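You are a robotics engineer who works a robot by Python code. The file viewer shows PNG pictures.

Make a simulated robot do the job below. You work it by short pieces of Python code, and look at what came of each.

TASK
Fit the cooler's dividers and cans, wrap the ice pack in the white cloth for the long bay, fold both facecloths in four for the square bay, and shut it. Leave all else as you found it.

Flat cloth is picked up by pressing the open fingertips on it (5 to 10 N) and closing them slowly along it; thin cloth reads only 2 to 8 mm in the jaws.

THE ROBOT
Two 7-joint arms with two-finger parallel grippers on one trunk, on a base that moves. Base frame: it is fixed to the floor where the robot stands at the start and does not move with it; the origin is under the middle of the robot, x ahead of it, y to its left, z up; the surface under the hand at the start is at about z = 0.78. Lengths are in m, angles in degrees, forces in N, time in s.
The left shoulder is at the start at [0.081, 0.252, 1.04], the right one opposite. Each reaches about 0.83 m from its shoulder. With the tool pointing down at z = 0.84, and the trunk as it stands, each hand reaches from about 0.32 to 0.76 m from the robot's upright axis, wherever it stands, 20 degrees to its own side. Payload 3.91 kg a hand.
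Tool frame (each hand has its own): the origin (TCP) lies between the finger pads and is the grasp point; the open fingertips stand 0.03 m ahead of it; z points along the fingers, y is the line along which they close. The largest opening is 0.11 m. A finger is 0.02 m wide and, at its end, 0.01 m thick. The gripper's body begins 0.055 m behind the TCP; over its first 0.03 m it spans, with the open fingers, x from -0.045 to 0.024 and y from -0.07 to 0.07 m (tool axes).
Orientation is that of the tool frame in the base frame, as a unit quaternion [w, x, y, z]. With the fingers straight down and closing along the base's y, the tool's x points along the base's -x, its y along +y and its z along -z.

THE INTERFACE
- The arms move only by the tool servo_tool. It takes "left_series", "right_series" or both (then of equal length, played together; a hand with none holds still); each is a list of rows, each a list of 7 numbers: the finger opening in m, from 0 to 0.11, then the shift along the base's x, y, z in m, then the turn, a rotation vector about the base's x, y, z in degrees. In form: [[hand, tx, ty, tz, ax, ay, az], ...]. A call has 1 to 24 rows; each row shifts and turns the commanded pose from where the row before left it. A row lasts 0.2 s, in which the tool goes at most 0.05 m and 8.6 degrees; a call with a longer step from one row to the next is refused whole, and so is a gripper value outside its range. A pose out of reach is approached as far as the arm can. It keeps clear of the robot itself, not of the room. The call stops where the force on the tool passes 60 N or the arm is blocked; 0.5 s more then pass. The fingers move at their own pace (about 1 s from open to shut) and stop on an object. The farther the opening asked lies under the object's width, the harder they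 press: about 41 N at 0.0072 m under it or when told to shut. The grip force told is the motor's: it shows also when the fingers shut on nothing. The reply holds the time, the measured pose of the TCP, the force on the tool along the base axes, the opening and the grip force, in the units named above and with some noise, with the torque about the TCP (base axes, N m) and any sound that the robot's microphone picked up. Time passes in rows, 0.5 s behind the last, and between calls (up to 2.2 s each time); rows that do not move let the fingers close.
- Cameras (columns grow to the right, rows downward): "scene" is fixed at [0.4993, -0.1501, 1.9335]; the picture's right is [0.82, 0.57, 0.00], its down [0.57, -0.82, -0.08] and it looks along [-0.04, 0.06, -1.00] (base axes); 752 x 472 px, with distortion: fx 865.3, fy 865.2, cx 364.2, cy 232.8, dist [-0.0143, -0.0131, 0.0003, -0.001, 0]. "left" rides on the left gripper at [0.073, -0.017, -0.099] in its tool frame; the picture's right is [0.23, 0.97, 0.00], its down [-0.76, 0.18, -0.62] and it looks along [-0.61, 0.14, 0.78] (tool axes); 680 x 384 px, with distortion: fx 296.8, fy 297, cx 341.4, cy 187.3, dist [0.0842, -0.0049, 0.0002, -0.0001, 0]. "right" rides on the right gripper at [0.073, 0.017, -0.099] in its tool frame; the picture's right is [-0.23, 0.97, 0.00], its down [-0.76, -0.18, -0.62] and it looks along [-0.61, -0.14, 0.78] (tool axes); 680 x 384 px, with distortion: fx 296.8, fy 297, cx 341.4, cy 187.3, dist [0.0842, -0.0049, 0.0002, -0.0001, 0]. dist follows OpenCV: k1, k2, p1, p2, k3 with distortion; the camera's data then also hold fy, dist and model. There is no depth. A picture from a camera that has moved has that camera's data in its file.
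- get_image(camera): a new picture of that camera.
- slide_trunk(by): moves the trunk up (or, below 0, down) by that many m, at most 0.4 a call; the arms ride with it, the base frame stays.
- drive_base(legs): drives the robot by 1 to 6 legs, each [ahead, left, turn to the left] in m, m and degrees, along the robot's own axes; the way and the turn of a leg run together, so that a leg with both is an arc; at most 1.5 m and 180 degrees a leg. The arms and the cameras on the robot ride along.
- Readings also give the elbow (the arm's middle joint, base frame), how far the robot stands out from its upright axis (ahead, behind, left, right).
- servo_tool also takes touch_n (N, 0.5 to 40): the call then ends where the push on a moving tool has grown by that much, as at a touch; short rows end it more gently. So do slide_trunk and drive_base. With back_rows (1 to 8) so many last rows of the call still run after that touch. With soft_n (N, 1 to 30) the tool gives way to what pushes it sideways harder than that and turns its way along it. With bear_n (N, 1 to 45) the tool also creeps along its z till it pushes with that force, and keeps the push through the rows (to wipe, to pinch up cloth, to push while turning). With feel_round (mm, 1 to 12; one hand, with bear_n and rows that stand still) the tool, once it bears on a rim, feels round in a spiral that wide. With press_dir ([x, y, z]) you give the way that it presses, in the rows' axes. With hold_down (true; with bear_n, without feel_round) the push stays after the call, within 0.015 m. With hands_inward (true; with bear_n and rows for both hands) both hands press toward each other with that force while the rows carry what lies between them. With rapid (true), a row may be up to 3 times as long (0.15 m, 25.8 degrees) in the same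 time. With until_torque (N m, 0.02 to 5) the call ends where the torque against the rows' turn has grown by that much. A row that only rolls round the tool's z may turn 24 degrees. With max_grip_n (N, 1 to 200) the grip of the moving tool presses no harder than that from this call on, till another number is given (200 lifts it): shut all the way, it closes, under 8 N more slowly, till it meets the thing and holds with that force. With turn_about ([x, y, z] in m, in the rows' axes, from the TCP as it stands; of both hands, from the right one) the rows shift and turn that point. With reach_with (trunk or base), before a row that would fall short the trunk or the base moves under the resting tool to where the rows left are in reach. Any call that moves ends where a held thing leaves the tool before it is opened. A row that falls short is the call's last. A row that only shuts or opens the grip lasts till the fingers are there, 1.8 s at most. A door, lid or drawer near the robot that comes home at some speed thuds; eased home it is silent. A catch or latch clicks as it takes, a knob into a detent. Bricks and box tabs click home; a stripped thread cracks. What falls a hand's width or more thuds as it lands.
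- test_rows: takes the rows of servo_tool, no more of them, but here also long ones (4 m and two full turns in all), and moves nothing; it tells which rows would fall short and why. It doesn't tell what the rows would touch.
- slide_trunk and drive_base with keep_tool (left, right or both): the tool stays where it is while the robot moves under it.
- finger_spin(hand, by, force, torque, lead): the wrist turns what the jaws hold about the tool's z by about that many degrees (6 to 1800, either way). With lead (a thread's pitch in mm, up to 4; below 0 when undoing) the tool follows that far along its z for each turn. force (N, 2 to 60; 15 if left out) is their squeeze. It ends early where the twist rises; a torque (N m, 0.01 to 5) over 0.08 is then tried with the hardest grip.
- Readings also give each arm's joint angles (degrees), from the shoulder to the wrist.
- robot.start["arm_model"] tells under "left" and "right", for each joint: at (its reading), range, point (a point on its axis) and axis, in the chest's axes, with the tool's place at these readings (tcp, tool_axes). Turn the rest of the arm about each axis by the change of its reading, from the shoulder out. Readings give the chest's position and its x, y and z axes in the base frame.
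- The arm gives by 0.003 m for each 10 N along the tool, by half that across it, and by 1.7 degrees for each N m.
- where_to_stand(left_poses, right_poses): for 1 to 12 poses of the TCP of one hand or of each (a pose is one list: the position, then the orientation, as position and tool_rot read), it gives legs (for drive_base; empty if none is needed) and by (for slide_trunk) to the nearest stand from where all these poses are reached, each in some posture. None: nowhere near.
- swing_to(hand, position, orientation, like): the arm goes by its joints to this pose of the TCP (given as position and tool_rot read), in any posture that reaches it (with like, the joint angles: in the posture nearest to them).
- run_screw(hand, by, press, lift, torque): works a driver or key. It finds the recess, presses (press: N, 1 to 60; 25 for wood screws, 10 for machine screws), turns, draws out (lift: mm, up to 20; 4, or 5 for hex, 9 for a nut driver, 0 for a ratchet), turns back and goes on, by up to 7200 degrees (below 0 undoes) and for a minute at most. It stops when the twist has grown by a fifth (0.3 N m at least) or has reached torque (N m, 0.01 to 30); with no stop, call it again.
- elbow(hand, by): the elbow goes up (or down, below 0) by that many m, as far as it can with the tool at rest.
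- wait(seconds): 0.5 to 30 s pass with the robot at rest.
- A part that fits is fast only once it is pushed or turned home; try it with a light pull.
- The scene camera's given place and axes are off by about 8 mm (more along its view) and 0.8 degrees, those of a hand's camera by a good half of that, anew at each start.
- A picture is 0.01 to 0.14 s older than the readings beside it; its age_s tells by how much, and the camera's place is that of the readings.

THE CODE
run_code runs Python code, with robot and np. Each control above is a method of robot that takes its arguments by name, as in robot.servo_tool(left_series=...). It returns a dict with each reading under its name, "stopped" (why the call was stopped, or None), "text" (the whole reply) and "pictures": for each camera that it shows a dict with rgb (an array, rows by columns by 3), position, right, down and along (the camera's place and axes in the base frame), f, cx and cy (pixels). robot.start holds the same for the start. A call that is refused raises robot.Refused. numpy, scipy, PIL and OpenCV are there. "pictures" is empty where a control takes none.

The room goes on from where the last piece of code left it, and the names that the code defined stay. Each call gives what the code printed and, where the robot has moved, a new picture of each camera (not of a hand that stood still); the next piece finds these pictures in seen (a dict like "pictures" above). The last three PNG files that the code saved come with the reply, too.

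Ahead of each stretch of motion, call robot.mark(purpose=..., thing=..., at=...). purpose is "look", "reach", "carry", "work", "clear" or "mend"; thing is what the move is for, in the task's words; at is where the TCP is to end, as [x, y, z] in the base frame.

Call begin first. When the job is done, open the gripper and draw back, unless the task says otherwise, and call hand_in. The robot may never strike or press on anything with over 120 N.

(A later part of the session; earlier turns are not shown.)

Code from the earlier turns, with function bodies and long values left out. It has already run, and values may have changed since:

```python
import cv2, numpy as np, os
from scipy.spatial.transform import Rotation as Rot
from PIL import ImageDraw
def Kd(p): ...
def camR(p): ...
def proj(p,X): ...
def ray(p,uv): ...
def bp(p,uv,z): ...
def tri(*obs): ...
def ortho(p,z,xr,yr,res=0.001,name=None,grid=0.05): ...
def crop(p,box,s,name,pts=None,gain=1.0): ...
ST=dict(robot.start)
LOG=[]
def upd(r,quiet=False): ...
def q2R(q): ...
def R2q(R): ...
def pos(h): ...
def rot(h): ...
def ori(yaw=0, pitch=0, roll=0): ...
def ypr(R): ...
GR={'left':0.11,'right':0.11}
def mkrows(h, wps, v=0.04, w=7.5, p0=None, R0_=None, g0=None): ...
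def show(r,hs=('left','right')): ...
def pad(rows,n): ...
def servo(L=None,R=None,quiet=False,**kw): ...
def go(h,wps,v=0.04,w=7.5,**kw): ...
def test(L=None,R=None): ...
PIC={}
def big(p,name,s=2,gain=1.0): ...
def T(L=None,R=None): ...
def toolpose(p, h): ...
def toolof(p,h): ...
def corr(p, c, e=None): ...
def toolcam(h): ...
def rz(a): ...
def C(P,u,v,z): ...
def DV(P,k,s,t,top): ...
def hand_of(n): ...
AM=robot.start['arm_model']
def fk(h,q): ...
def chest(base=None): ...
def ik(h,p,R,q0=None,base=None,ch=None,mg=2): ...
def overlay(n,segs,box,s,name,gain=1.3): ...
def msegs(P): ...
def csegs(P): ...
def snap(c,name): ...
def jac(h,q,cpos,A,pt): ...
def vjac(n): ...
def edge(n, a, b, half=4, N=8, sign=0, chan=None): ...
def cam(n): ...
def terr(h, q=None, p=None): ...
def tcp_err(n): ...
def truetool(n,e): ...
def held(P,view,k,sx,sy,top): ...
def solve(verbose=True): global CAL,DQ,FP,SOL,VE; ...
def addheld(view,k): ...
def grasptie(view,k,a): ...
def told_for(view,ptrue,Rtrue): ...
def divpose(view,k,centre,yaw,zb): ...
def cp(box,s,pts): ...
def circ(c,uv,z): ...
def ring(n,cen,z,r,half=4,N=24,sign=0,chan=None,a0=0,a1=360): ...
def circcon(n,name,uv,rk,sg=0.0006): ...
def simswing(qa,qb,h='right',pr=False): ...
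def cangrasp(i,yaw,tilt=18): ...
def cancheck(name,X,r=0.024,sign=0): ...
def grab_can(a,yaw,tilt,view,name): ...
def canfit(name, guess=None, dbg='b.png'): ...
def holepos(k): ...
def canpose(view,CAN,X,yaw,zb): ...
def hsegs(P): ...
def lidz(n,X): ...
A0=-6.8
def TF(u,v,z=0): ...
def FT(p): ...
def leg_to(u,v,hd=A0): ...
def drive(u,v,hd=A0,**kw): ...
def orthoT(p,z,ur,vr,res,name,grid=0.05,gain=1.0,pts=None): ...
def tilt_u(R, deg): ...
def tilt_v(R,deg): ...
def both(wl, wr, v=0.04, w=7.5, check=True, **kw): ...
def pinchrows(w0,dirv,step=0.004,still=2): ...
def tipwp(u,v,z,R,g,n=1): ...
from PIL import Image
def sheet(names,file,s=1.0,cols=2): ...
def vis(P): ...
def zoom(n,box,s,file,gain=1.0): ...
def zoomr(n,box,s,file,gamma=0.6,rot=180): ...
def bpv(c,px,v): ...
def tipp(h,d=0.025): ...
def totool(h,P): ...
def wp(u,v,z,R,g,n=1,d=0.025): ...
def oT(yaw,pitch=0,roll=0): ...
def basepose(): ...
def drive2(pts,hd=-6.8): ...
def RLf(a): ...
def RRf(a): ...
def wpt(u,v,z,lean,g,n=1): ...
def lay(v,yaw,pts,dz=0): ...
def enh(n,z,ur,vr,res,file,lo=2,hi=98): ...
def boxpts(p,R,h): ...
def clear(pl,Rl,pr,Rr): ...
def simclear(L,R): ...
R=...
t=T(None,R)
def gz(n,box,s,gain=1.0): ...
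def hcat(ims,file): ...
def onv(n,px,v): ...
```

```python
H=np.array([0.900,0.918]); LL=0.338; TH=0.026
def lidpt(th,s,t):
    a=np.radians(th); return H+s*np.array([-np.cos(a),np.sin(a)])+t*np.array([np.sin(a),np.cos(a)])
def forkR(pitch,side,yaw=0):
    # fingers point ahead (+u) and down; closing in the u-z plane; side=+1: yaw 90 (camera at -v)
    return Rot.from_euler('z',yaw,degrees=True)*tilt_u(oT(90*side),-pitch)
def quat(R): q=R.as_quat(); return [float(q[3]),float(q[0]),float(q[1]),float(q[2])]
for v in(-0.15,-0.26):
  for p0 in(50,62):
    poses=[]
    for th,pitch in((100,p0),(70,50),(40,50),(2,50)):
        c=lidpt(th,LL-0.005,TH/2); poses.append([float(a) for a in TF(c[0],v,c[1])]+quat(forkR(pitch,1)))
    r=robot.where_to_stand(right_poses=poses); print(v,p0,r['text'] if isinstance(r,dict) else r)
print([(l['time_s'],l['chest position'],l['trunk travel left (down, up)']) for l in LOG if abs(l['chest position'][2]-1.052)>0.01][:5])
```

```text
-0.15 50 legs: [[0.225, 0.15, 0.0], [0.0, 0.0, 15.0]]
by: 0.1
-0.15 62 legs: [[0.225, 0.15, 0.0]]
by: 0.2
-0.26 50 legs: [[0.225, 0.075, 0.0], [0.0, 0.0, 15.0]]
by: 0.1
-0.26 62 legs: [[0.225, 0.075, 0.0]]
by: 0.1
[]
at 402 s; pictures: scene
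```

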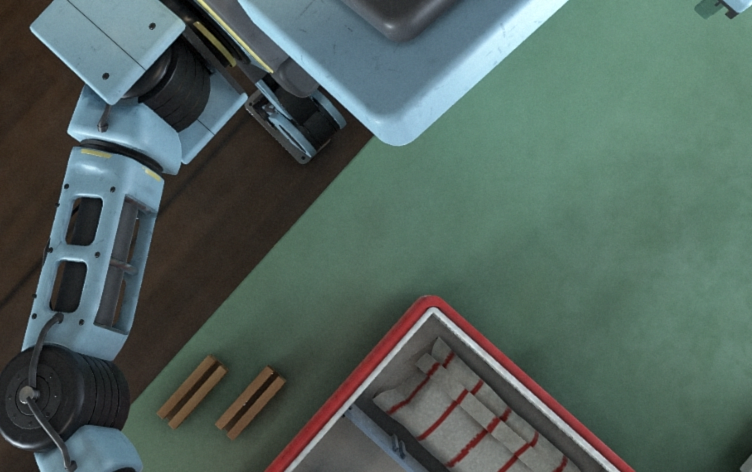

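```python
VL=-0.036
def lidaxes(th):
    a=np.radians(th); return np.array([-np.cos(a),0,np.sin(a)]),np.array([np.sin(a),0,np.cos(a)])
RT=rz(np.radians(A0))
def sideR(th,z,sg):
    e,n=lidaxes(th); z=np.array(z,float); z/=np.linalg.norm(z); y=n-(n@z)*z; y/=np.linalg.norm(y); y*=sg
    return Rot.from_matrix(RT@np.c_[np.cross(y,z),y,z])
def sidepose(th,r,z,sg,dv=-0.01):
    c=lidpt(th,r,TH/2); return TF(c[0],VL+dv,c[1]),sideR(th,z,sg)
def zdir(yaw,down): return [np.cos(np.radians(down))*np.cos(np.radians(yaw)),np.cos(np.radians(down))*np.sin(np.radians(yaw)),-np.sin(np.radians(down))]
b0=ST['robot x, y, heading']
def bs(u,v): p=TF(u,v,0); return [p[0],p[1],b0[2]]
for h,b,zs in(('right',b0,[(-42,0),(-42,5),(-42,15),(-42,30),(-45,42)]),('left',bs(0.113,0.0),[(-48,0),(-52,5),(-60,15),(-70,28),(-80,40)])):
  for sg in(1,-1):
    q=ST[h+'_joint angles']; print(h,sg)
    for th,zz in zip((100,75,50,25,2),zs):
        p,R=sidepose(th,0.22,zdir(*zz),sg); q,e1,e2,el=ik(h,p,R,q,b); print('  ',th,np.round(q),e1,e2,np.round(FT(el),2),'cam',np.round(FT(p+R.apply([0.073,0,-0.099])),2))
```

```text
right 1
   100 [132.  -9. -88.  11.   5. -62.  66.] 0.4 0.1 [0.51 0.   1.09] cam [0.86 0.01 1.06]
   75 [134. -18. -16.   4. -59. -78.  99.] 40.5 14.5 [0.5  0.03 1.13] cam [0.8  0.05 1.08]
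   50 [136. -21.  23.   4. -86. -96. 123.] 75.3 27.6 [0.49 0.03 1.13] cam [0.73 0.07 1.08]
   25 [ 133.  -21.   46.    4.  -97. -108.  137.] 102.0 35.8 [0.5  0.02 1.12] cam [0.68 0.07 1.05]
   2 [ 126.  -20.   70.    4. -114. -110.  155.] 108.9 37.6 [0.51 0.01 1.07] cam [0.68 0.06 1.  ]
right -1
   100 [ 135.  -10. -121.   11.   37.  -61. -110.] 0.4 0.1 [0.51 0.   1.09] cam [0.89 0.03 1.2 ]
   75 [134. -17. -38.   4. -36. -79. -81.] 40.5 14.5 [0.5  0.04 1.12] cam [ 0.76 -0.01  1.21]
   50 [136. -21.  23.   4. -86. -96. -57.] 75.3 27.6 [0.49 0.03 1.13] cam [ 0.66 -0.03  1.16]
   25 [ 133.  -21.   46.    4.  -97. -108.  -43.] 102.0 35.8 [0.5  0.02 1.12] cam [ 0.6  -0.05  1.09]
   2 [ 126.  -20.   69.    4. -113. -110.  -25.] 108.9 37.6 [0.51 0.01 1.07] cam [ 0.58 -0.05  1.01]
left 1
   100 [128. -10. -48.  11. 120. -29. -54.] 10.2 2.0 [0.51 0.17 1.09] cam [0.87 0.02 1.06]
   75 [118.  10. -57.  63.  80. -31. -32.] 0.0 0.0 [0.52 0.29 1.03] cam [0.81 0.05 1.08]
   50 [118.  21. -63.  85.  80. -39. -46.] 0.0 0.0 [0.51 0.35 1.02] cam [0.76 0.07 1.07]
   25 [115.  24. -67.  94.  88. -48. -70.] 0.0 0.0 [0.51 0.37 1.01] cam [0.73 0.07 1.04]
   2 [ 112.   23.  -71.   92.   93.  -56. -104.] 0.0 0.0 [0.51 0.36 0.99] cam [0.74 0.04 1.  ]
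left -1
   100 [130. -10. -70.  11. 144. -28. 124.] 10.2 2.0 [0.51 0.17 1.09] cam [0.9  0.04 1.2 ]
   75 [133.  15. -86.  63. 108. -15. 146.] 0.0 0.0 [0.52 0.31 1.1 ] cam [0.78 0.01 1.21]
   50 [136.  25. -91.  85. 100. -20. 134.] 0.0 0.0 [0.5  0.36 1.11] cam [ 0.68 -0.    1.17]
   25 [132.  28. -90.  94. 104. -32. 108.] 0.0 0.0 [0.5  0.38 1.09] cam [0.62 0.   1.1 ]
   2 [126.  25. -90.  92. 107. -43.  73.] 0.0 0.0 [0.51 0.37 1.05] cam [0.6  0.01 1.  ]
at 402 s; pictures: none, as the robot has not moved
```

```python
t,M,P=fk('right',np.array(ST['right_joint angles'])); c,A=chest()
print([np.round(FT(A@p+c),3).tolist() for p in P],np.round(FT(A@t+c),3))
print([round(float(np.linalg.norm(t-p)),3) for p in P])
for b in(b0,bs(0.135,0.17)):
 for v in(-0.09,-0.16,-0.24):
  for pitch in(55,62,70):
    a=np.radians(pitch); z=np.array([np.sin(a),-np.cos(a)]); y=np.array([np.cos(a),np.sin(a)])
    tip=lidpt(100,LL,TH)+0.008*z; p=tip-0.055*y-0.03*z
    o=[]
    for sd in(1,-1):
        q,e1,e2,el=ik('right',TF(p[0],v,p[1]),forkR(pitch,sd),[130,30,-80,40,0,0,0],b); o.append((np.round(q).tolist(),e1))
    print(np.round(FT([b[0],b[1],0])[:2],3),v,pitch,np.round(p,3),o[0])
for v in(-0.09,-0.16,-0.24):
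    for pitch in(35,45):
        q,e1,e2,el=ik('right',TF(0.553,v,0.959),forkR(pitch,1),[130,40,-85,110,60,-60,0],b0); print('end',v,pitch,np.round(q),e1,np.round(FT(el),2))
```

```text
[[0.193, -0.007, 1.041], [0.193, -0.077, 1.041], [0.237, -0.165, 1.055], [0.364, -0.358, 1.097], [0.458, -0.384, 1.13], [0.655, -0.375, 1.2], [0.658, -0.375, 1.145]] [ 0.665 -0.375  1.01 ]
[0.6, 0.56, 0.479, 0.314, 0.239, 0.19, 0.135]
[0.113 0.174] -0.09 55 [0.935 1.214] ([150.0, 6.0, -104.0, 11.0, 101.0, -58.0, -85.0], 4.2)
[0.113 0.174] -0.09 62 [0.939 1.208] ([144.0, 16.0, -78.0, 31.0, 68.0, -56.0, -72.0], 0.0)
[0.113 0.174] -0.09 70 [0.945 1.202] ([144.0, 22.0, -88.0, 44.0, 66.0, -47.0, -60.0], 0.0)
[0.113 0.174] -0.16 55 [0.935 1.214] ([150.0, 12.0, -99.0, 11.0, 99.0, -57.0, -92.0], 6.9)
[0.113 0.174] -0.16 62 [0.939 1.208] ([143.0, 18.0, -67.0, 24.0, 65.0, -57.0, -85.0], 0.0)
[0.113 0.174] -0.16 70 [0.945 1.202] ([141.0, 26.0, -78.0, 40.0, 67.0, -47.0, -72.0], 0.0)
[0.113 0.174] -0.24 55 [0.935 1.214] ([149.0, 19.0, -98.0, 11.0, 102.0, -55.0, -100.0], 14.9)
[0.113 0.174] -0.24 62 [0.939 1.208] ([148.0, 19.0, -97.0, 11.0, 103.0, -50.0, -101.0], 6.1)
[0.113 0.174] -0.24 70 [0.945 1.202] ([151.0, 26.0, -118.0, 25.0, 119.0, -36.0, -95.0], 0.0)
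[0.135 0.17 ] -0.09 55 [0.935 1.214] ([149.0, 16.0, -85.0, 33.0, 77.0, -64.0, -72.0], 0.0)
[0.135 0.17 ] -0.09 62 [0.939 1.208] ([146.0, 23.0, -85.0, 46.0, 69.0, -58.0, -63.0], 0.0)
[0.135 0.17 ] -0.09 70 [0.945 1.202] ([142.0, 27.0, -81.0, 54.0, 58.0, -52.0, -54.0], 0.0)
[0.135 0.17 ] -0.16 55 [0.935 1.214] ([147.0, 20.0, -78.0, 27.0, 76.0, -64.0, -82.0], 0.0)
[0.135 0.17 ] -0.16 62 [0.939 1.208] ([144.0, 27.0, -77.0, 43.0, 69.0, -58.0, -73.0], 0.0)
[0.135 0.17 ] -0.16 70 [0.945 1.202] ([142.0, 32.0, -80.0, 52.0, 64.0, -49.0, -64.0], 0.0)
[0.135 0.17 ] -0.24 55 [0.935 1.214] ([150.0, 19.0, -88.0, 11.0, 92.0, -60.0, -100.0], 4.1)
[0.135 0.17 ] -0.24 62 [0.939 1.208] ([144.0, 28.0, -73.0, 30.0, 75.0, -57.0, -89.0], 0.0)
[0.135 0.17 ] -0.24 70 [0.945 1.202] ([144.0, 36.0, -84.0, 43.0, 78.0, -44.0, -79.0], 0.0)
end -0.09 35 [118.  67. -66. 142.  71. -94. -19.] 1.9 [ 0.35 -0.37  1.04]
end -0.09 45 [100.  62. -47. 142.  62. -99. -23.] 17.0 [ 0.36 -0.36  0.99]
end -0.16 35 [134.  83. -84. 140.  74. -81. -31.] 0.0 [ 0.26 -0.4   1.06]
end -0.16 45 [ 94.  84. -44. 142.  66. -78. -33.] 10.0 [ 0.25 -0.41  1.03]
end -0.24 35 [132.  94. -82. 134.  78. -75. -49.] 0.0 [ 0.2  -0.41  1.05]
end -0.24 45 [129. 100. -83. 138.  69. -64. -46.] 0.0 [ 0.17 -0.41  1.04]
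at 402 s; pictures: none, as the robot has not moved
```

```python
robot.mark(purpose='reach',thing="cooler's lid",at=[float(a) for a in TF(0.939,-0.13,1.21)])
from scipy.spatial.transform import Slerp
Rg=forkR(60,1); sl=Slerp([0,1],Rot.concatenate([rot('right'),Rg]))
W=[(TF(0.68,-0.33,1.075),sl(0.25),0.11),(TF(0.72,-0.26,1.15),sl(0.55),0.11),(TF(0.78,-0.19,1.215),sl(0.82),0.11),(TF(0.85,-0.135,1.25),Rg,0.11)]
q=ST['right_joint angles']
for w in W:
    q,e1,e2,el=ik('right',w[0],w[1],q); print(np.round(q),e1,np.round(FT(el),2))
R=mkrows('right',W[:3],v=0.045,w=8.4); t=T(None,mkrows('right',W,v=0.045,w=8.4)); print(len(R),t)
if 'every' in t:
    r=servo(None,R); snap('right','R132')
```

```text
[ 147.   62.  -86.   78.   82. -104.   -7.] 0.0 [ 0.36 -0.36  1.12]
[152.  56. -84.  84.  76. -95. -22.] 0.0 [ 0.38 -0.34  1.14]
[153.  47. -83.  78.  72. -82. -42.] 0.0 [ 0.41 -0.3   1.17]
[151.  35. -82.  61.  72. -68. -62.] 0.0 [ 0.45 -0.24  1.18]
12 every row is in reach
t 404.9 stopped: None
  right [ 0.7524 -0.2807  1.2145] ypr [ 68.    7.3 -50.7] F [0.6, -0.7, -0.1] T [0.04, 0.05, 0.07] w 0.1101 gf 0.2 
    q [153.6, 46.1, -83.7, 77.0, 71.8, -82.0, -42.5] elb [0.3719, -0.3428, 1.1669]
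   right joints allow a turn about the tool's z of [220.0, -130.0]
   stops so far 2
at 405 s; pictures: scene, right
```

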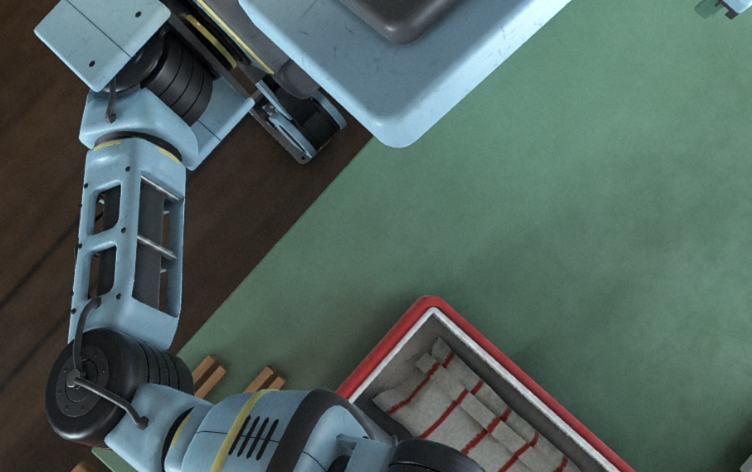

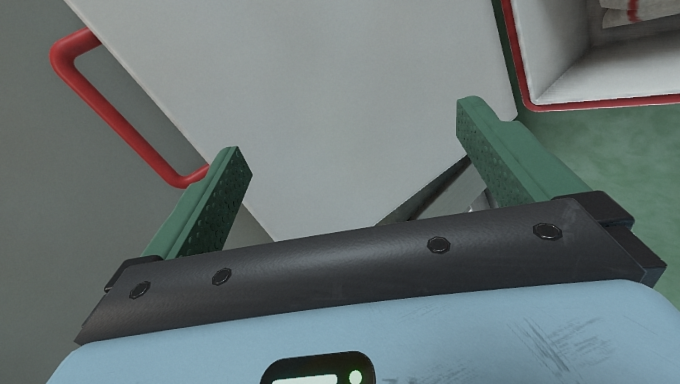

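```python
hcat([gz('R132',(30,0,300,260),4,1.5)],'/tmp/a.png')
def onlid(n,px,t,th=100):
    c=cam(n); d=FT(ray(c,px)[0]); o=FT(c['position']); e,nn=lidaxes(th); h=np.array([H[0],0,H[1]])
    k=(t-(o-h)@nn)/(d@nn); X=o+k*d; return np.round(X,4),round(float((X-h)@e),4)
print(FT(cam('R132')['position']))
for px in((65,1),(150,100),(273,240)): print('top edge',onlid('R132',px,0.0))
for px in((493,1),(517,117)): print('bottom edge',onlid('R132',px,0.0))
for px in((378,222),(466,156)): print('left edge',onlid('R132',px,0.0))
for t in(0.013,0.03,0.05):
    print(t,[onlid('R132',px,t) for px in((92,38),(60,57),(183,181),(205,172))])
```

```text
[ 0.6686096  -0.24738642  1.25920949]
top edge (array([ 0.9586, -0.334 ,  1.2503]), 0.3374)
top edge (array([ 0.9589, -0.265 ,  1.2523]), 0.3394)
top edge (array([ 0.9588, -0.103 ,  1.2516]), 0.3388)
bottom edge (array([ 0.9007, -0.1763,  0.9222]), 0.0043)
bottom edge (array([ 0.9014, -0.0381,  0.9262]), 0.0083)
left edge (array([ 0.9404, -0.0391,  1.1472]), 0.2328)
left edge (array([ 0.9162, -0.0375,  1.0097]), 0.0932)
0.013 [(array([ 0.9723, -0.3152,  1.2531]), 0.3426), (array([ 0.9766, -0.3137,  1.2775]), 0.3673), (array([ 0.9765, -0.1993,  1.2768]), 0.3666), (array([ 0.9731, -0.1955,  1.2577]), 0.3472)]
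0.03 [(array([ 0.9895, -0.3191,  1.2528]), 0.3452), (array([ 0.994 , -0.3175,  1.2785]), 0.3714), (array([ 0.9939, -0.1966,  1.2778]), 0.3707), (array([ 0.9903, -0.1926,  1.2576]), 0.3501)]
0.05 [(array([ 1.0097, -0.3236,  1.2524]), 0.3483), (array([ 1.0146, -0.3219,  1.2798]), 0.3762), (array([ 1.0144, -0.1934,  1.279 ]), 0.3754), (array([ 1.0106, -0.1891,  1.2575]), 0.3535)]
at 405 s; pictures: a.png
```

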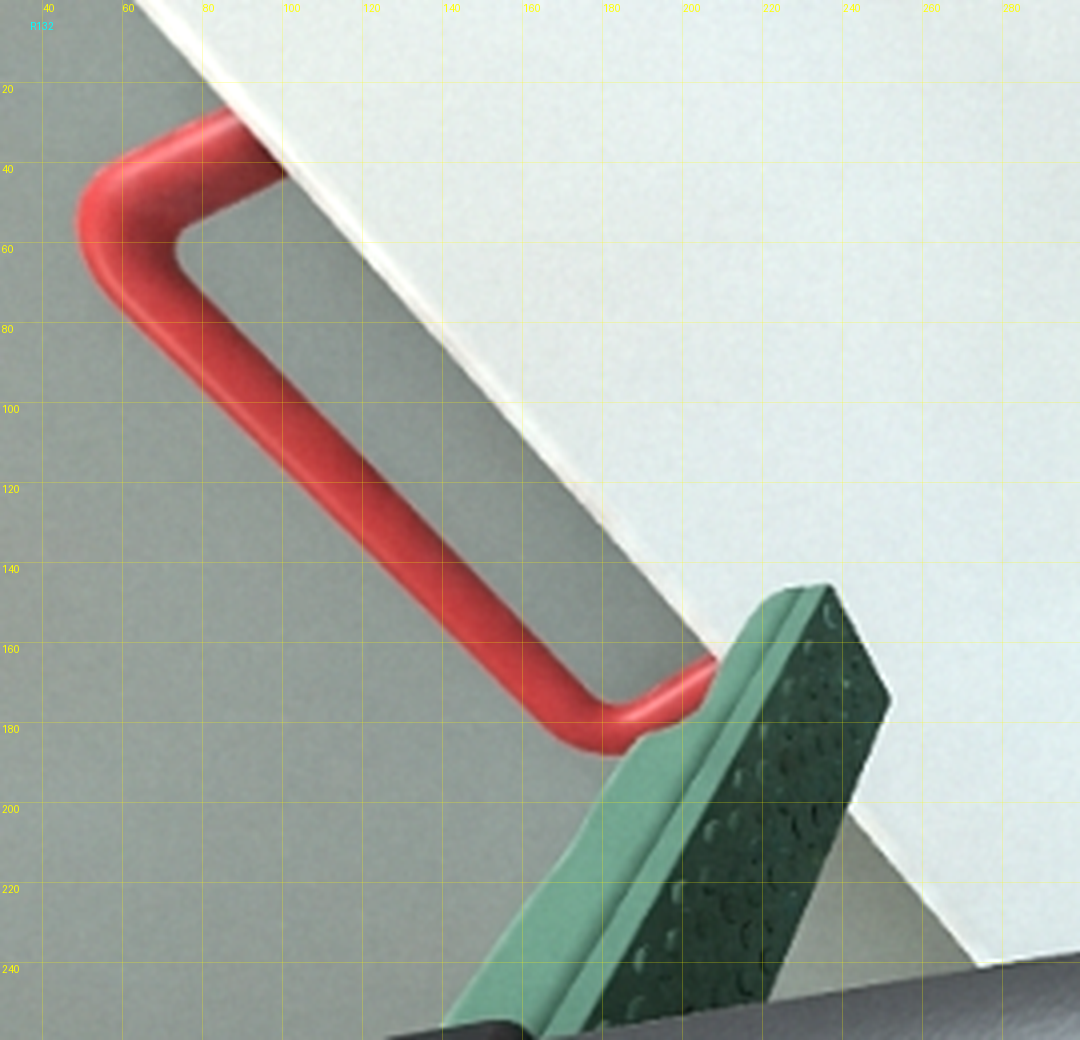

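```python
LL=0.339; SB=0.367
ss=np.arange(0.15,LL+1e-6,0.0005); SL=np.r_[np.c_[ss,0*ss],np.c_[ss,0*ss+TH]]
aa=np.linspace(0,2*np.pi,40); HB=np.r_[np.c_[SB+0.006*np.cos(aa),0.013+0.006*np.sin(aa)],[[LL,0.007],[LL,0.019]]]
def fork(th,pitch,d,handle,play):
    a=np.radians(pitch); z=np.array([np.sin(a),-np.cos(a)]); y=np.array([np.cos(a),np.sin(a)])
    Co=lidpt(th,LL,TH); P=np.array([lidpt(th,s,t) for s,t in (np.r_[SL,HB] if handle else SL)])-Co
    zz=P@z; yy=P@y; m=zz<=d
    return Co,y,z,yy[m].min(),yy[m].max()
def forkpose(th,pitch,d,handle,lo,hi,v):
    Co,y,z,y0,y1=fork(th,pitch,d,handle,0); y0-=lo; y1+=hi; w=y1-y0
    if w>0.11: y0=y1-0.11; w=0.11
    c=Co+y*(y0+y1)/2+z*(d-0.03); return TF(c[0],v,c[1]),forkR(pitch,1),round(float(w),4)
# th, pitch, depth, handle, play below, play above, v
PL=[(100,58,0.010,0,0.02,0,-0.13),(97,57,0.010,0,0.03,0,-0.13),(93,56,0.011,0,0.022,0,-0.13),(88,55,0.012,0,0.016,0,-0.13),(83,54,0.014,0,0.012,0,-0.13),(77,53,0.016,0,0.006,0.006,-0.13),(70,52,0.018,0,0.0,0.012,-0.135),(63,51,0.02,0,0,0.013,-0.145),(56,50,0.02,1,0,0.012,-0.165),(49,49,0.02,1,0,0.012,-0.19),(42,47,0.02,1,0,0.012,-0.215),(35,45,0.02,1,0,0.012,-0.235),(28,43,0.018,1,0,0.012,-0.245),(21,41,0.016,1,0,0.011,-0.25),(15,39,0.014,1,0,0.010,-0.25),(10,38,0.012,1,0,0.009,-0.25),(6,38,0.011,1,0,0.008,-0.25),(0,38,0.011,1,0,0.008,-0.25)]
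q=ST['right_joint angles']; FP=[]
for x in PL:
    p,R_,w=forkpose(*x); FP.append((p,R_,w)); q,e1,e2,el=ik('right',p,R_,q); print(x[0],np.round(FT(p),4),w,np.round(q),e1,np.round(FT(el),2))
e100=RT@lidaxes(100)[0]; zt=FP[0][1].as_matrix()[:,2]
Wapp=[(FP[0][0]+0.009*e100-0.075*zt,FP[0][1],0.11),(FP[0][0]+0.009*e100-0.02*zt,None,0.11,2),(FP[0][0]+0.009*e100,None,0.11),(FP[0][0]-0.004*e100,None,0.11)]
print(T(None,mkrows('right',Wapp)))
```

```text
100 [ 0.9384 -0.13    1.2113] 0.11 [146.   9. -66.  11.  66. -58. -90.] 2.4 [ 0.49 -0.1   1.18]
97 [ 0.9205 -0.13    1.2162] 0.1097 [145.  17. -68.  27.  65. -65. -81.] 0.0 [ 0.49 -0.15  1.17]
93 [ 0.9026 -0.13    1.2282] 0.0907 [146.  20. -68.  35.  64. -69. -77.] 0.0 [ 0.49 -0.17  1.17]
88 [ 0.878  -0.13    1.2374] 0.0748 [146.  25. -68.  45.  64. -74. -72.] 0.0 [ 0.48 -0.19  1.17]
83 [ 0.8525 -0.13    1.2408] 0.0648 [146.  29. -68.  54.  65. -78. -68.] 0.0 [ 0.47 -0.22  1.16]
77 [ 0.8237 -0.13    1.2437] 0.0592 [146.  33. -68.  63.  66. -82. -64.] 0.0 [ 0.46 -0.24  1.16]
70 [ 0.7899 -0.135   1.2412] 0.0537 [146.  38. -67.  72.  68. -86. -60.] 0.0 [ 0.44 -0.26  1.16]
63 [ 0.7539 -0.145   1.2288] 0.0502 [145.  45. -66.  82.  70. -90. -56.] 0.0 [ 0.43 -0.29  1.14]
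56 [ 0.7181 -0.165   1.2125] 0.0459 [144.  52. -65.  92.  72. -92. -54.] 0.0 [ 0.4  -0.32  1.13]
49 [ 0.6841 -0.19    1.191 ] 0.041 [142.  59. -64. 100.  75. -92. -53.] 0.0 [ 0.37 -0.35  1.11]
42 [ 0.6535 -0.215   1.166 ] 0.0383 [141.  67. -63. 106.  79. -92. -54.] 0.0 [ 0.34 -0.37  1.1 ]
35 [ 0.6266 -0.235   1.1372] 0.0411 [139.  74. -63. 111.  82. -91. -54.] 0.0 [ 0.3  -0.39  1.08]
28 [ 0.6013 -0.245   1.1057] 0.0456 [136.  80. -64. 117.  84. -89. -54.] 0.0 [ 0.27 -0.4   1.07]
21 [ 0.5794 -0.25    1.0707] 0.0501 [134.  86. -66. 123.  85. -86. -54.] 0.0 [ 0.24 -0.41  1.06]
15 [ 0.5642 -0.25    1.0392] 0.053 [132.  90. -68. 127.  85. -83. -53.] 0.0 [ 0.22 -0.41  1.05]
10 [ 0.5538 -0.25    1.0121] 0.0541 [130.  94. -70. 130.  84. -80. -52.] 0.0 [ 0.2  -0.41  1.05]
6 [ 0.5476 -0.25    0.9893] 0.0543 [128.  96. -73. 133.  81. -76. -52.] 0.0 [ 0.18 -0.41  1.05]
0 [ 0.5437 -0.25    0.9546] 0.0579 [125.  99. -77. 136.  77. -70. -50.] 0.0 [ 0.17 -0.41  1.04]
right hand would fall short: row 7 (row 7: the arm is stretched; short by 0.015 m and 0.0 degrees; another posture of the arm reaches the last pose; with reach_with the robot looks for a place from which the rows are in reach)
at 405 s; pictures: scene
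```

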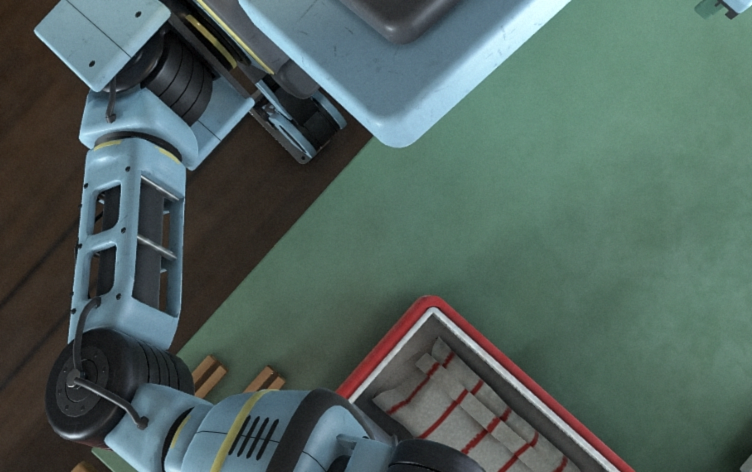

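```python
robot.mark(purpose='reach',thing="cooler's lid",at=[float(a) for a in FP[0][0]])
r=robot.drive_base(legs=[[0.022,0.0,0.0]]); upd(r); print(r['stopped'],basepose(),FT(pos('right')))
PL[0]=(100,57,0.011,0,0.02,0,-0.125)
for k in range(1,6): PL[k]=PL[k][:6]+(-0.125,)
q=ST['right_joint angles']; FP=[]
for x in PL:
    p,R_,w=forkpose(*x); FP.append((p,R_,w)); q,e1,e2,el=ik('right',p,R_,q)
    if x[0] in(100,97,21,10,0): print(x[0],np.round(FT(p),4),w,np.round(q),e1,np.round(FT(el),2))
zt=FP[0][1].as_matrix()[:,2]
Wapp=[(FP[0][0]+0.008*e100-0.075*zt,FP[0][1],0.11),(FP[0][0]+0.008*e100-0.02*zt,None,0.11,2),(FP[0][0]+0.008*e100,None,0.11),(FP[0][0]-0.004*e100,None,0.11)]
print(T(None,mkrows('right',Wapp)))
snap('right','R133')
for px in((65,1),): pass
```

```text
None (array([0.13203887, 0.17305125]), -7.2) [ 0.80203995 -0.18916597  1.2148    ]
100 [ 0.9386 -0.125   1.2116] 0.11 [147.  20. -81.  33.  75. -62. -76.] 0.0 [ 0.51 -0.16  1.17]
97 [ 0.9205 -0.125   1.2162] 0.1097 [148.  25. -82.  44.  73. -65. -70.] 0.0 [ 0.5  -0.19  1.17]
21 [ 0.5794 -0.25    1.0707] 0.0501 [152.  89. -82. 126.  87. -86. -53.] 0.0 [ 0.24 -0.41  1.06]
10 [ 0.5538 -0.25    1.0121] 0.0541 [148.  97. -86. 134.  85. -82. -53.] 0.0 [ 0.21 -0.41  1.04]
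0 [ 0.5437 -0.25    0.9546] 0.0579 [144. 102. -92. 139.  77. -74. -52.] 0.0 [ 0.17 -0.41  1.02]
every row is in reach
at 406 s; pictures: scene, right, left
```

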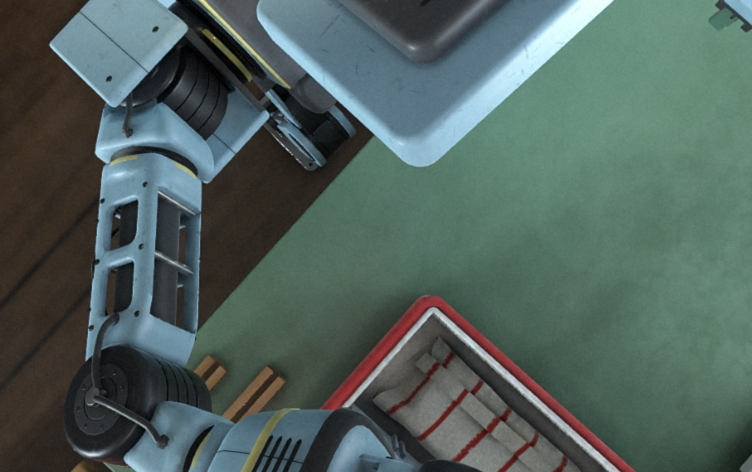

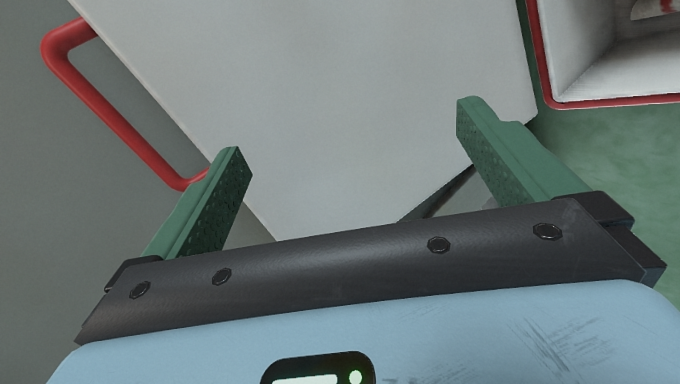

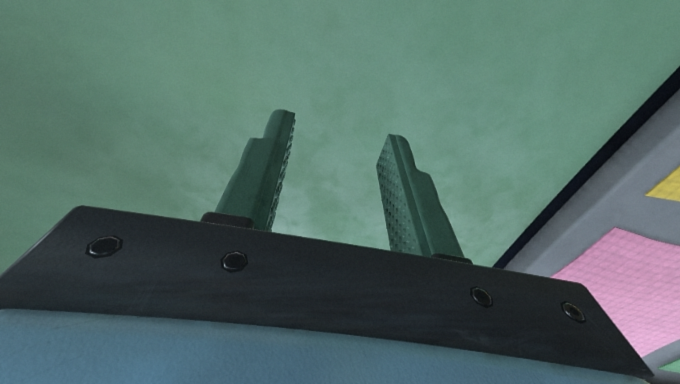

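```python
R=mkrows('right',[Wapp[0],(FP[0][0]+0.008*e100-0.045*zt,None,0.11,1)],v=0.04)
r=servo(None,R)
snap('right','R134')
def overlay(n,th,file,box=(0,0,680,260),s=2.2):
    im=Image.fromarray(np.clip(PIC[n]['rgb'].astype(float)*1.4,0,255).astype('uint8')).crop(box); im=im.resize((int(im.width*s),int(im.height*s)),Image.LANCZOS); D=ImageDraw.Draw(im); c=cam(n)
    def pl(P,col):
        P=np.array(P); m=(P-c['position'])@c['along']>0.02; uv=proj(c,P[m])
        for x,y in uv: X=(x+.5-box[0])*s;Y=(y+.5-box[1])*s; D.ellipse([X-1.2,Y-1.2,X+1.2,Y+1.2],fill=col)
    for (s_,t_,col,vs) in((LL,0,(0,0,255),(-0.34,-0.038)),(LL,TH,(0,200,0),(-0.34,-0.038)),(SB,0.013,(255,255,0),(-0.315,-0.197))):
        a=lidpt(th,s_,t_); pl([TF(a[0],v,a[1]) for v in np.linspace(*vs,40)],col)
    pl([TF(lidpt(th,s_,0)[0],-0.038,lidpt(th,s_,0)[1]) for s_ in np.linspace(0,LL,40)],(0,0,255))
    im.save(file)
overlay('R134',100,'/tmp/a.png'); overlay('R133',100,'/tmp/b.png')
```

```text
t 407.7 stopped: None
  right [ 0.8812 -0.2299  1.2439] ypr [ 83.2  -0.  -56.9] F [0.5, -0.5, -0.1] T [0.02, 0.04, 0.06] w 0.1101 gf 0.0 
    q [150.2, 25.8, -79.9, 45.3, 72.7, -68.6, -69.6] elb [0.466, -0.252, 1.1829]
   right joints allow a turn about the tool's z of [240.0, -100.0]
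   stops so far 2
at 408 s; pictures: scene, right, a.png, b.png
```

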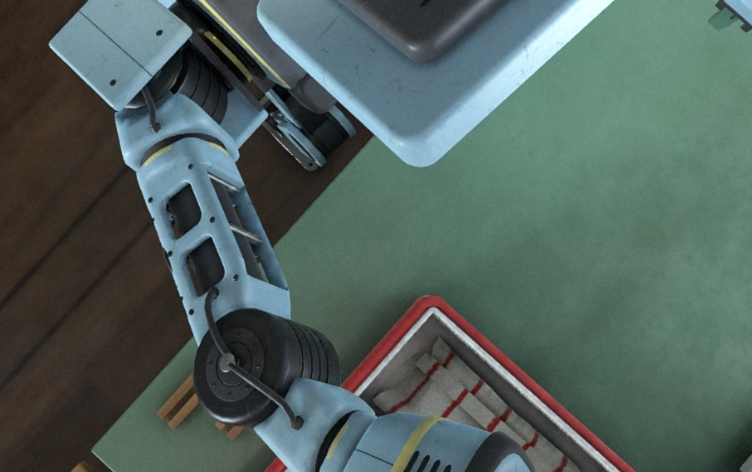

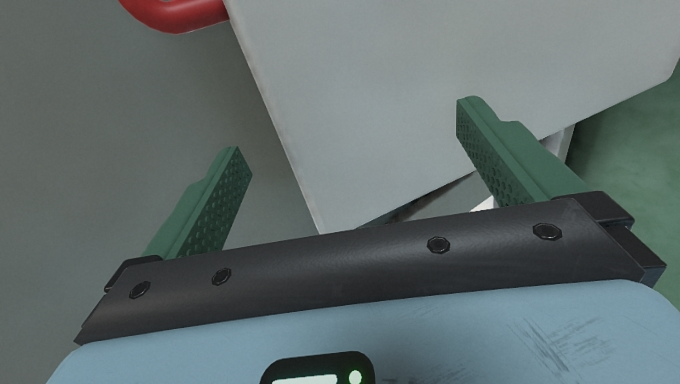

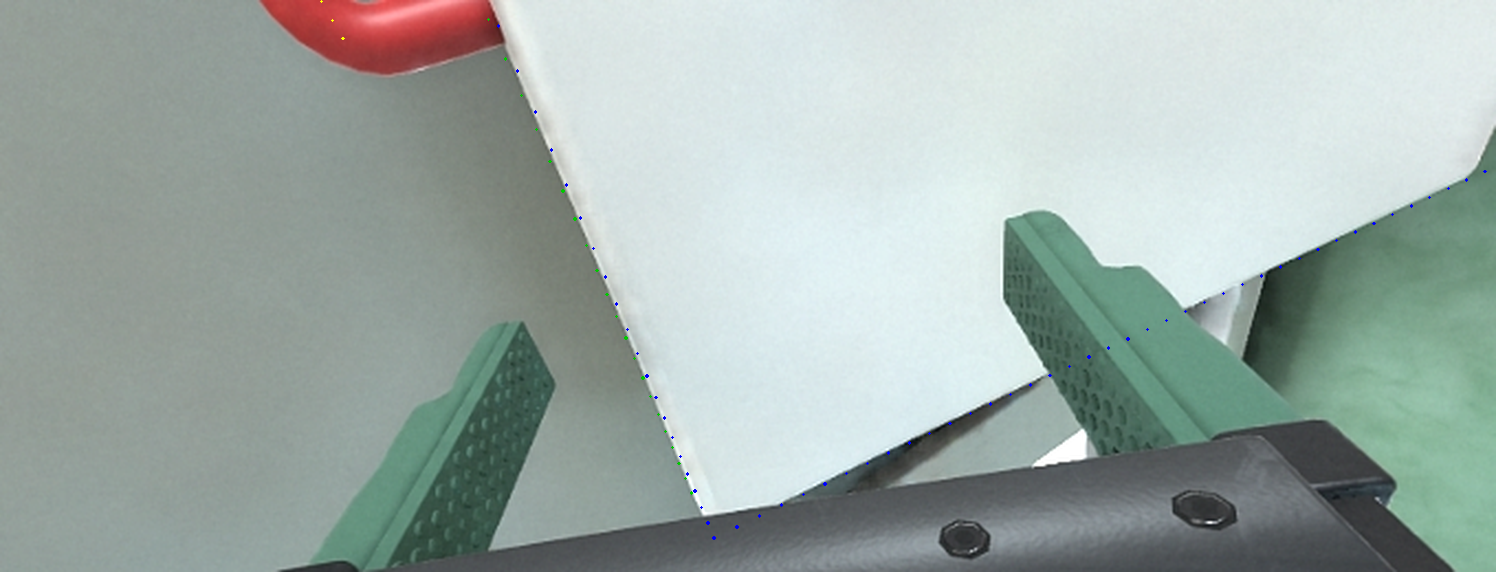

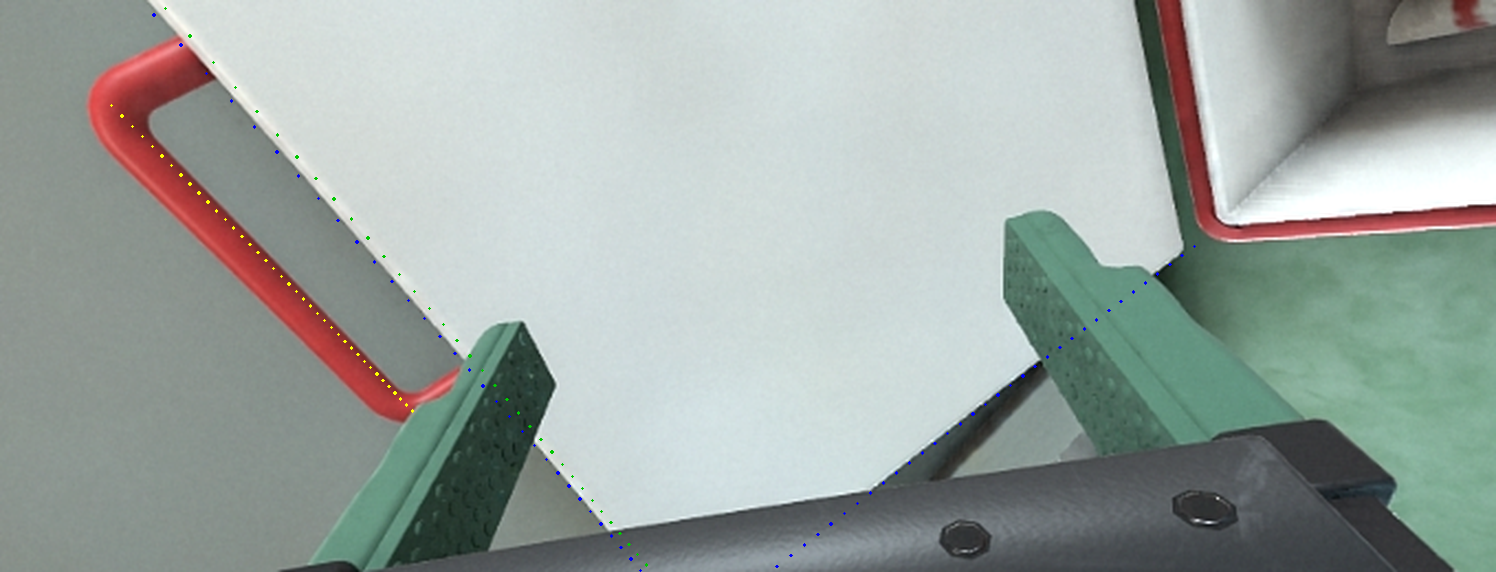

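```python
R=mkrows('right',[(FP[0][0]+0.008*e100-0.015*zt,None,0.11,1),(FP[0][0]+0.008*e100,None,0.11,2),(FP[0][0]-0.006*e100,None,0.11,7)],v=0.04)
r=servo(None,R,touch_n=3)
print(np.round(FT(pos('right')-FP[0][0]),4),FT(np.array(ST['right_ft_force'])))
snap('right','R135'); overlay('R135',100,'/tmp/a.png')
```

```text
t 411.6 stopped: stopped in row 10 (right hand): the force on the tool changed by as much as was asked; the commanded pose now lies on the row's line, as far along as the tool got
  right [ 0.9174 -0.2366  1.2088] ypr [ 83.1  -0.1 -57.1] F [1.7, -0.8, 1.0] T [0.03, 0.04, 0.09] w 0.1101 gf 0.1 
    q [146.3, 20.7, -78.6, 34.6, 72.1, -63.1, -75.1] elb [0.486, -0.227, 1.168]
   right joints allow a turn about the tool's z of [250.0, -90.0]
   stops so far 2
   stopped in row 10 (right hand) the force on the tool changed by as much as was asked; the commanded pose now lies on the row's line, as far along as the tool got
[ 0.0004 -0.0013 -0.0028] [ 1.78276454 -0.59308566  1.        ]
at 412 s; pictures: scene, right, a.png
```

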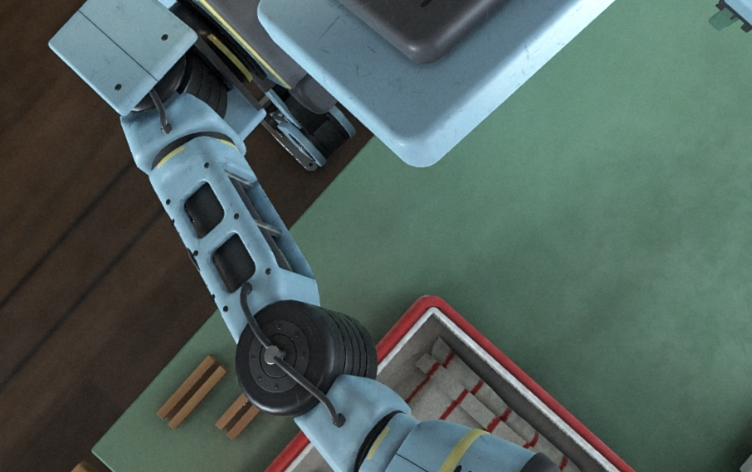

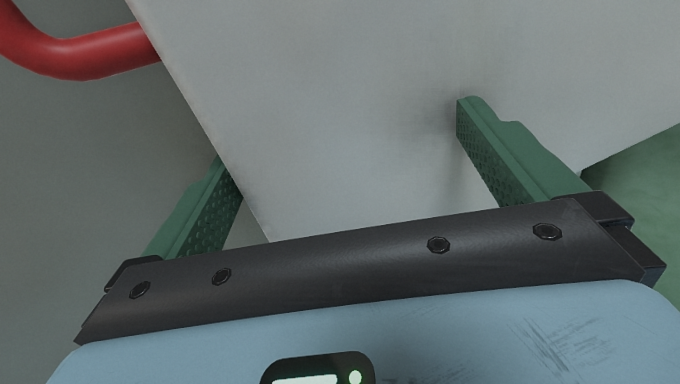

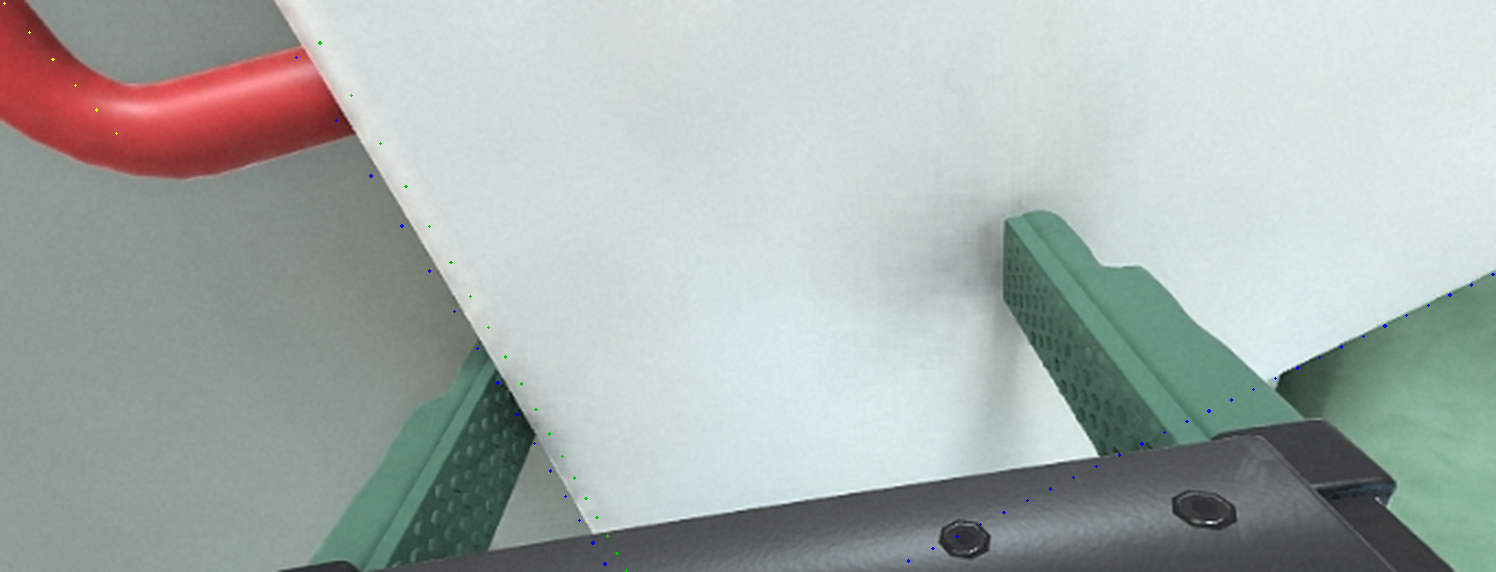

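```python
robot.mark(purpose='work',thing="cooler's lid",at=[float(a) for a in FP[-1][0]])
PA=np.array(PL,float)[::-1]
def fp(th,dr=-0.003):
    g=lambda k: float(np.interp(th,PA[:,0],PA[:,k]))
    p,R_,w=forkpose(th,g(1),g(2),th<=60,g(4),g(5),g(6)); return p+dr*(RT@lidaxes(th)[0]),R_,w
def arcrows(ths,dr=-0.003):
    W=[]; pw=GR['right']
    for th in ths:
        p,R_,w=fp(th,dr); W.append((p,R_,max(w,pw),1)); pw=w
    return mkrows('right',W,v=0.049,w=8.5)
R=arcrows([99,97.7,96.2,94.6,93,91.3,89.5,87.5,85.3,83,80.3,77.3,74,70.5])
print(len(R),[x[0] for x in R]); t=T(None,R); print(t)
if 'every' in t: r=servo(None,R); print(r['text'][-300:] if 'sound' in r['text'] else '')
print(FT(np.array(ST['right_ft_force'])))
snap('right','R136'); overlay('R136',70.5,'/tmp/a.png')
```

```text
14 [0.11, 0.11, 0.1097, 0.1052, 0.0977, 0.0907, 0.0849, 0.0794, 0.0739, 0.0692, 0.0648, 0.0623, 0.0593, 0.0567]
every row is in reach
t 414.9 stopped: None
  right [ 0.7715 -0.2271  1.2385] ypr [ 83.3   0.2 -52.1] F [-0.1, -1.1, -0.6] T [0.03, 0.08, 0.09] w 0.0564 gf 0.9 
    q [152.5, 42.8, -77.3, 77.9, 74.4, -83.0, -55.6] elb [0.407, -0.332, 1.1721]
   right joints allow a turn about the tool's z of [230.0, -110.0]
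   stops so far 2

[ 0.03094781 -1.10410246 -0.6       ]
at 415 s; pictures: scene, right, a.png
```

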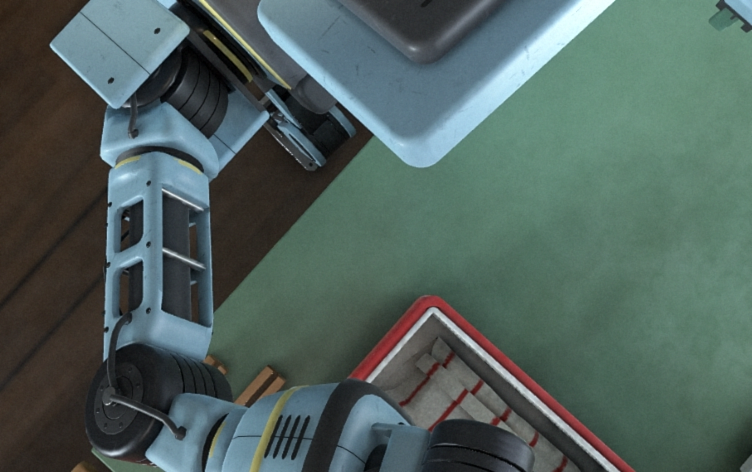

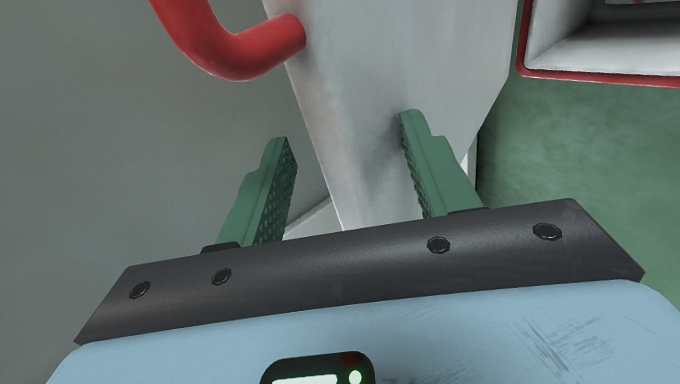

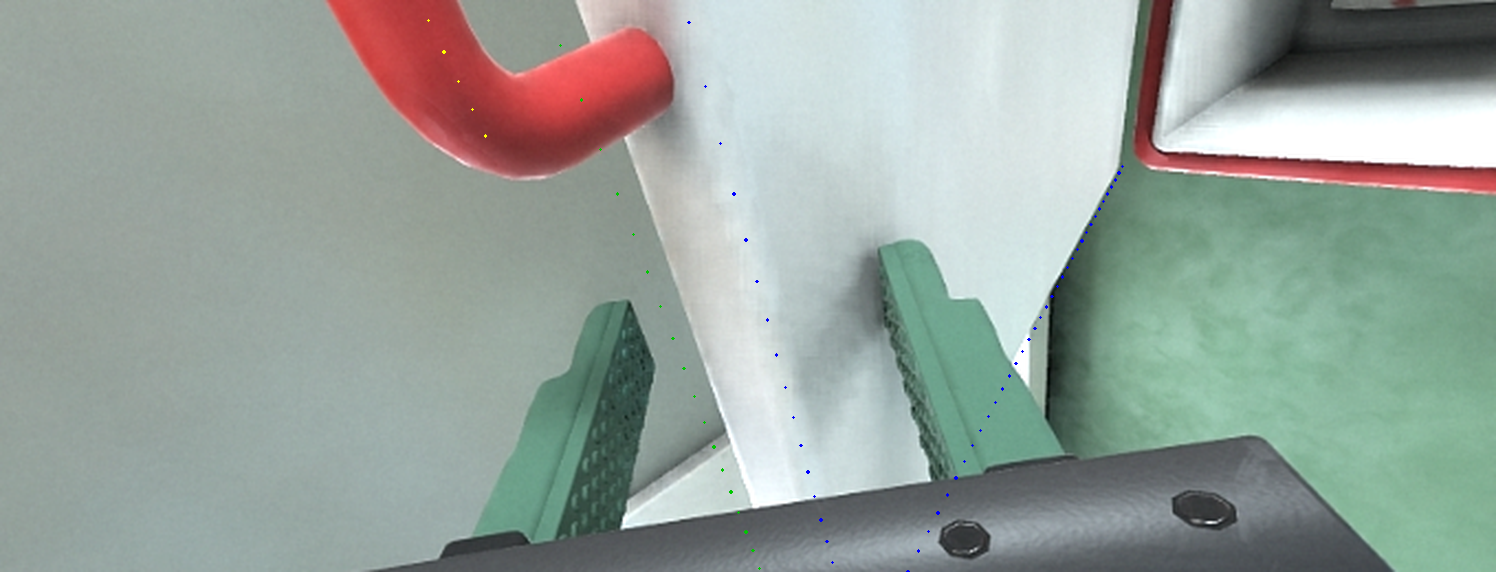

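```python
R=arcrows([67,62.5,57.5,52.5,47.5,42.5,37.5,32.5,27.5,22.5,18,14,11,9],dr=-0.002)
print(len(R),[x[0] for x in R]); t=T(None,R); print(t)
if 'every' in t: r=servo(None,R)
print(FT(np.array(ST['right_ft_force'])))
snap('right','R137'); snap('scene','S137'); overlay('R137',9,'/tmp/a.png')
```

```text
14 [0.0567, 0.0522, 0.0499, 0.0479, 0.0427, 0.0402, 0.0402, 0.0418, 0.0458, 0.0491, 0.0516, 0.0534, 0.0538, 0.0543]
every row is in reach
t 418.1 stopped: None
  right [ 0.5198 -0.3135  1.0051] ypr [ 83.1  -0.  -38.2] F [-1.0, -0.8, -2.0] T [0.01, 0.04, 0.07] w 0.0537 gf 1.0 
    q [137.5, 97.7, -77.2, 134.6, 84.3, -79.7, -52.3] elb [0.1478, -0.4309, 1.041]
   right joints allow a turn about the tool's z of [220.0, -120.0]
   stops so far 2
[-0.89824233 -0.91277637 -2.        ]
at 418 s; pictures: scene, right, a.png
```

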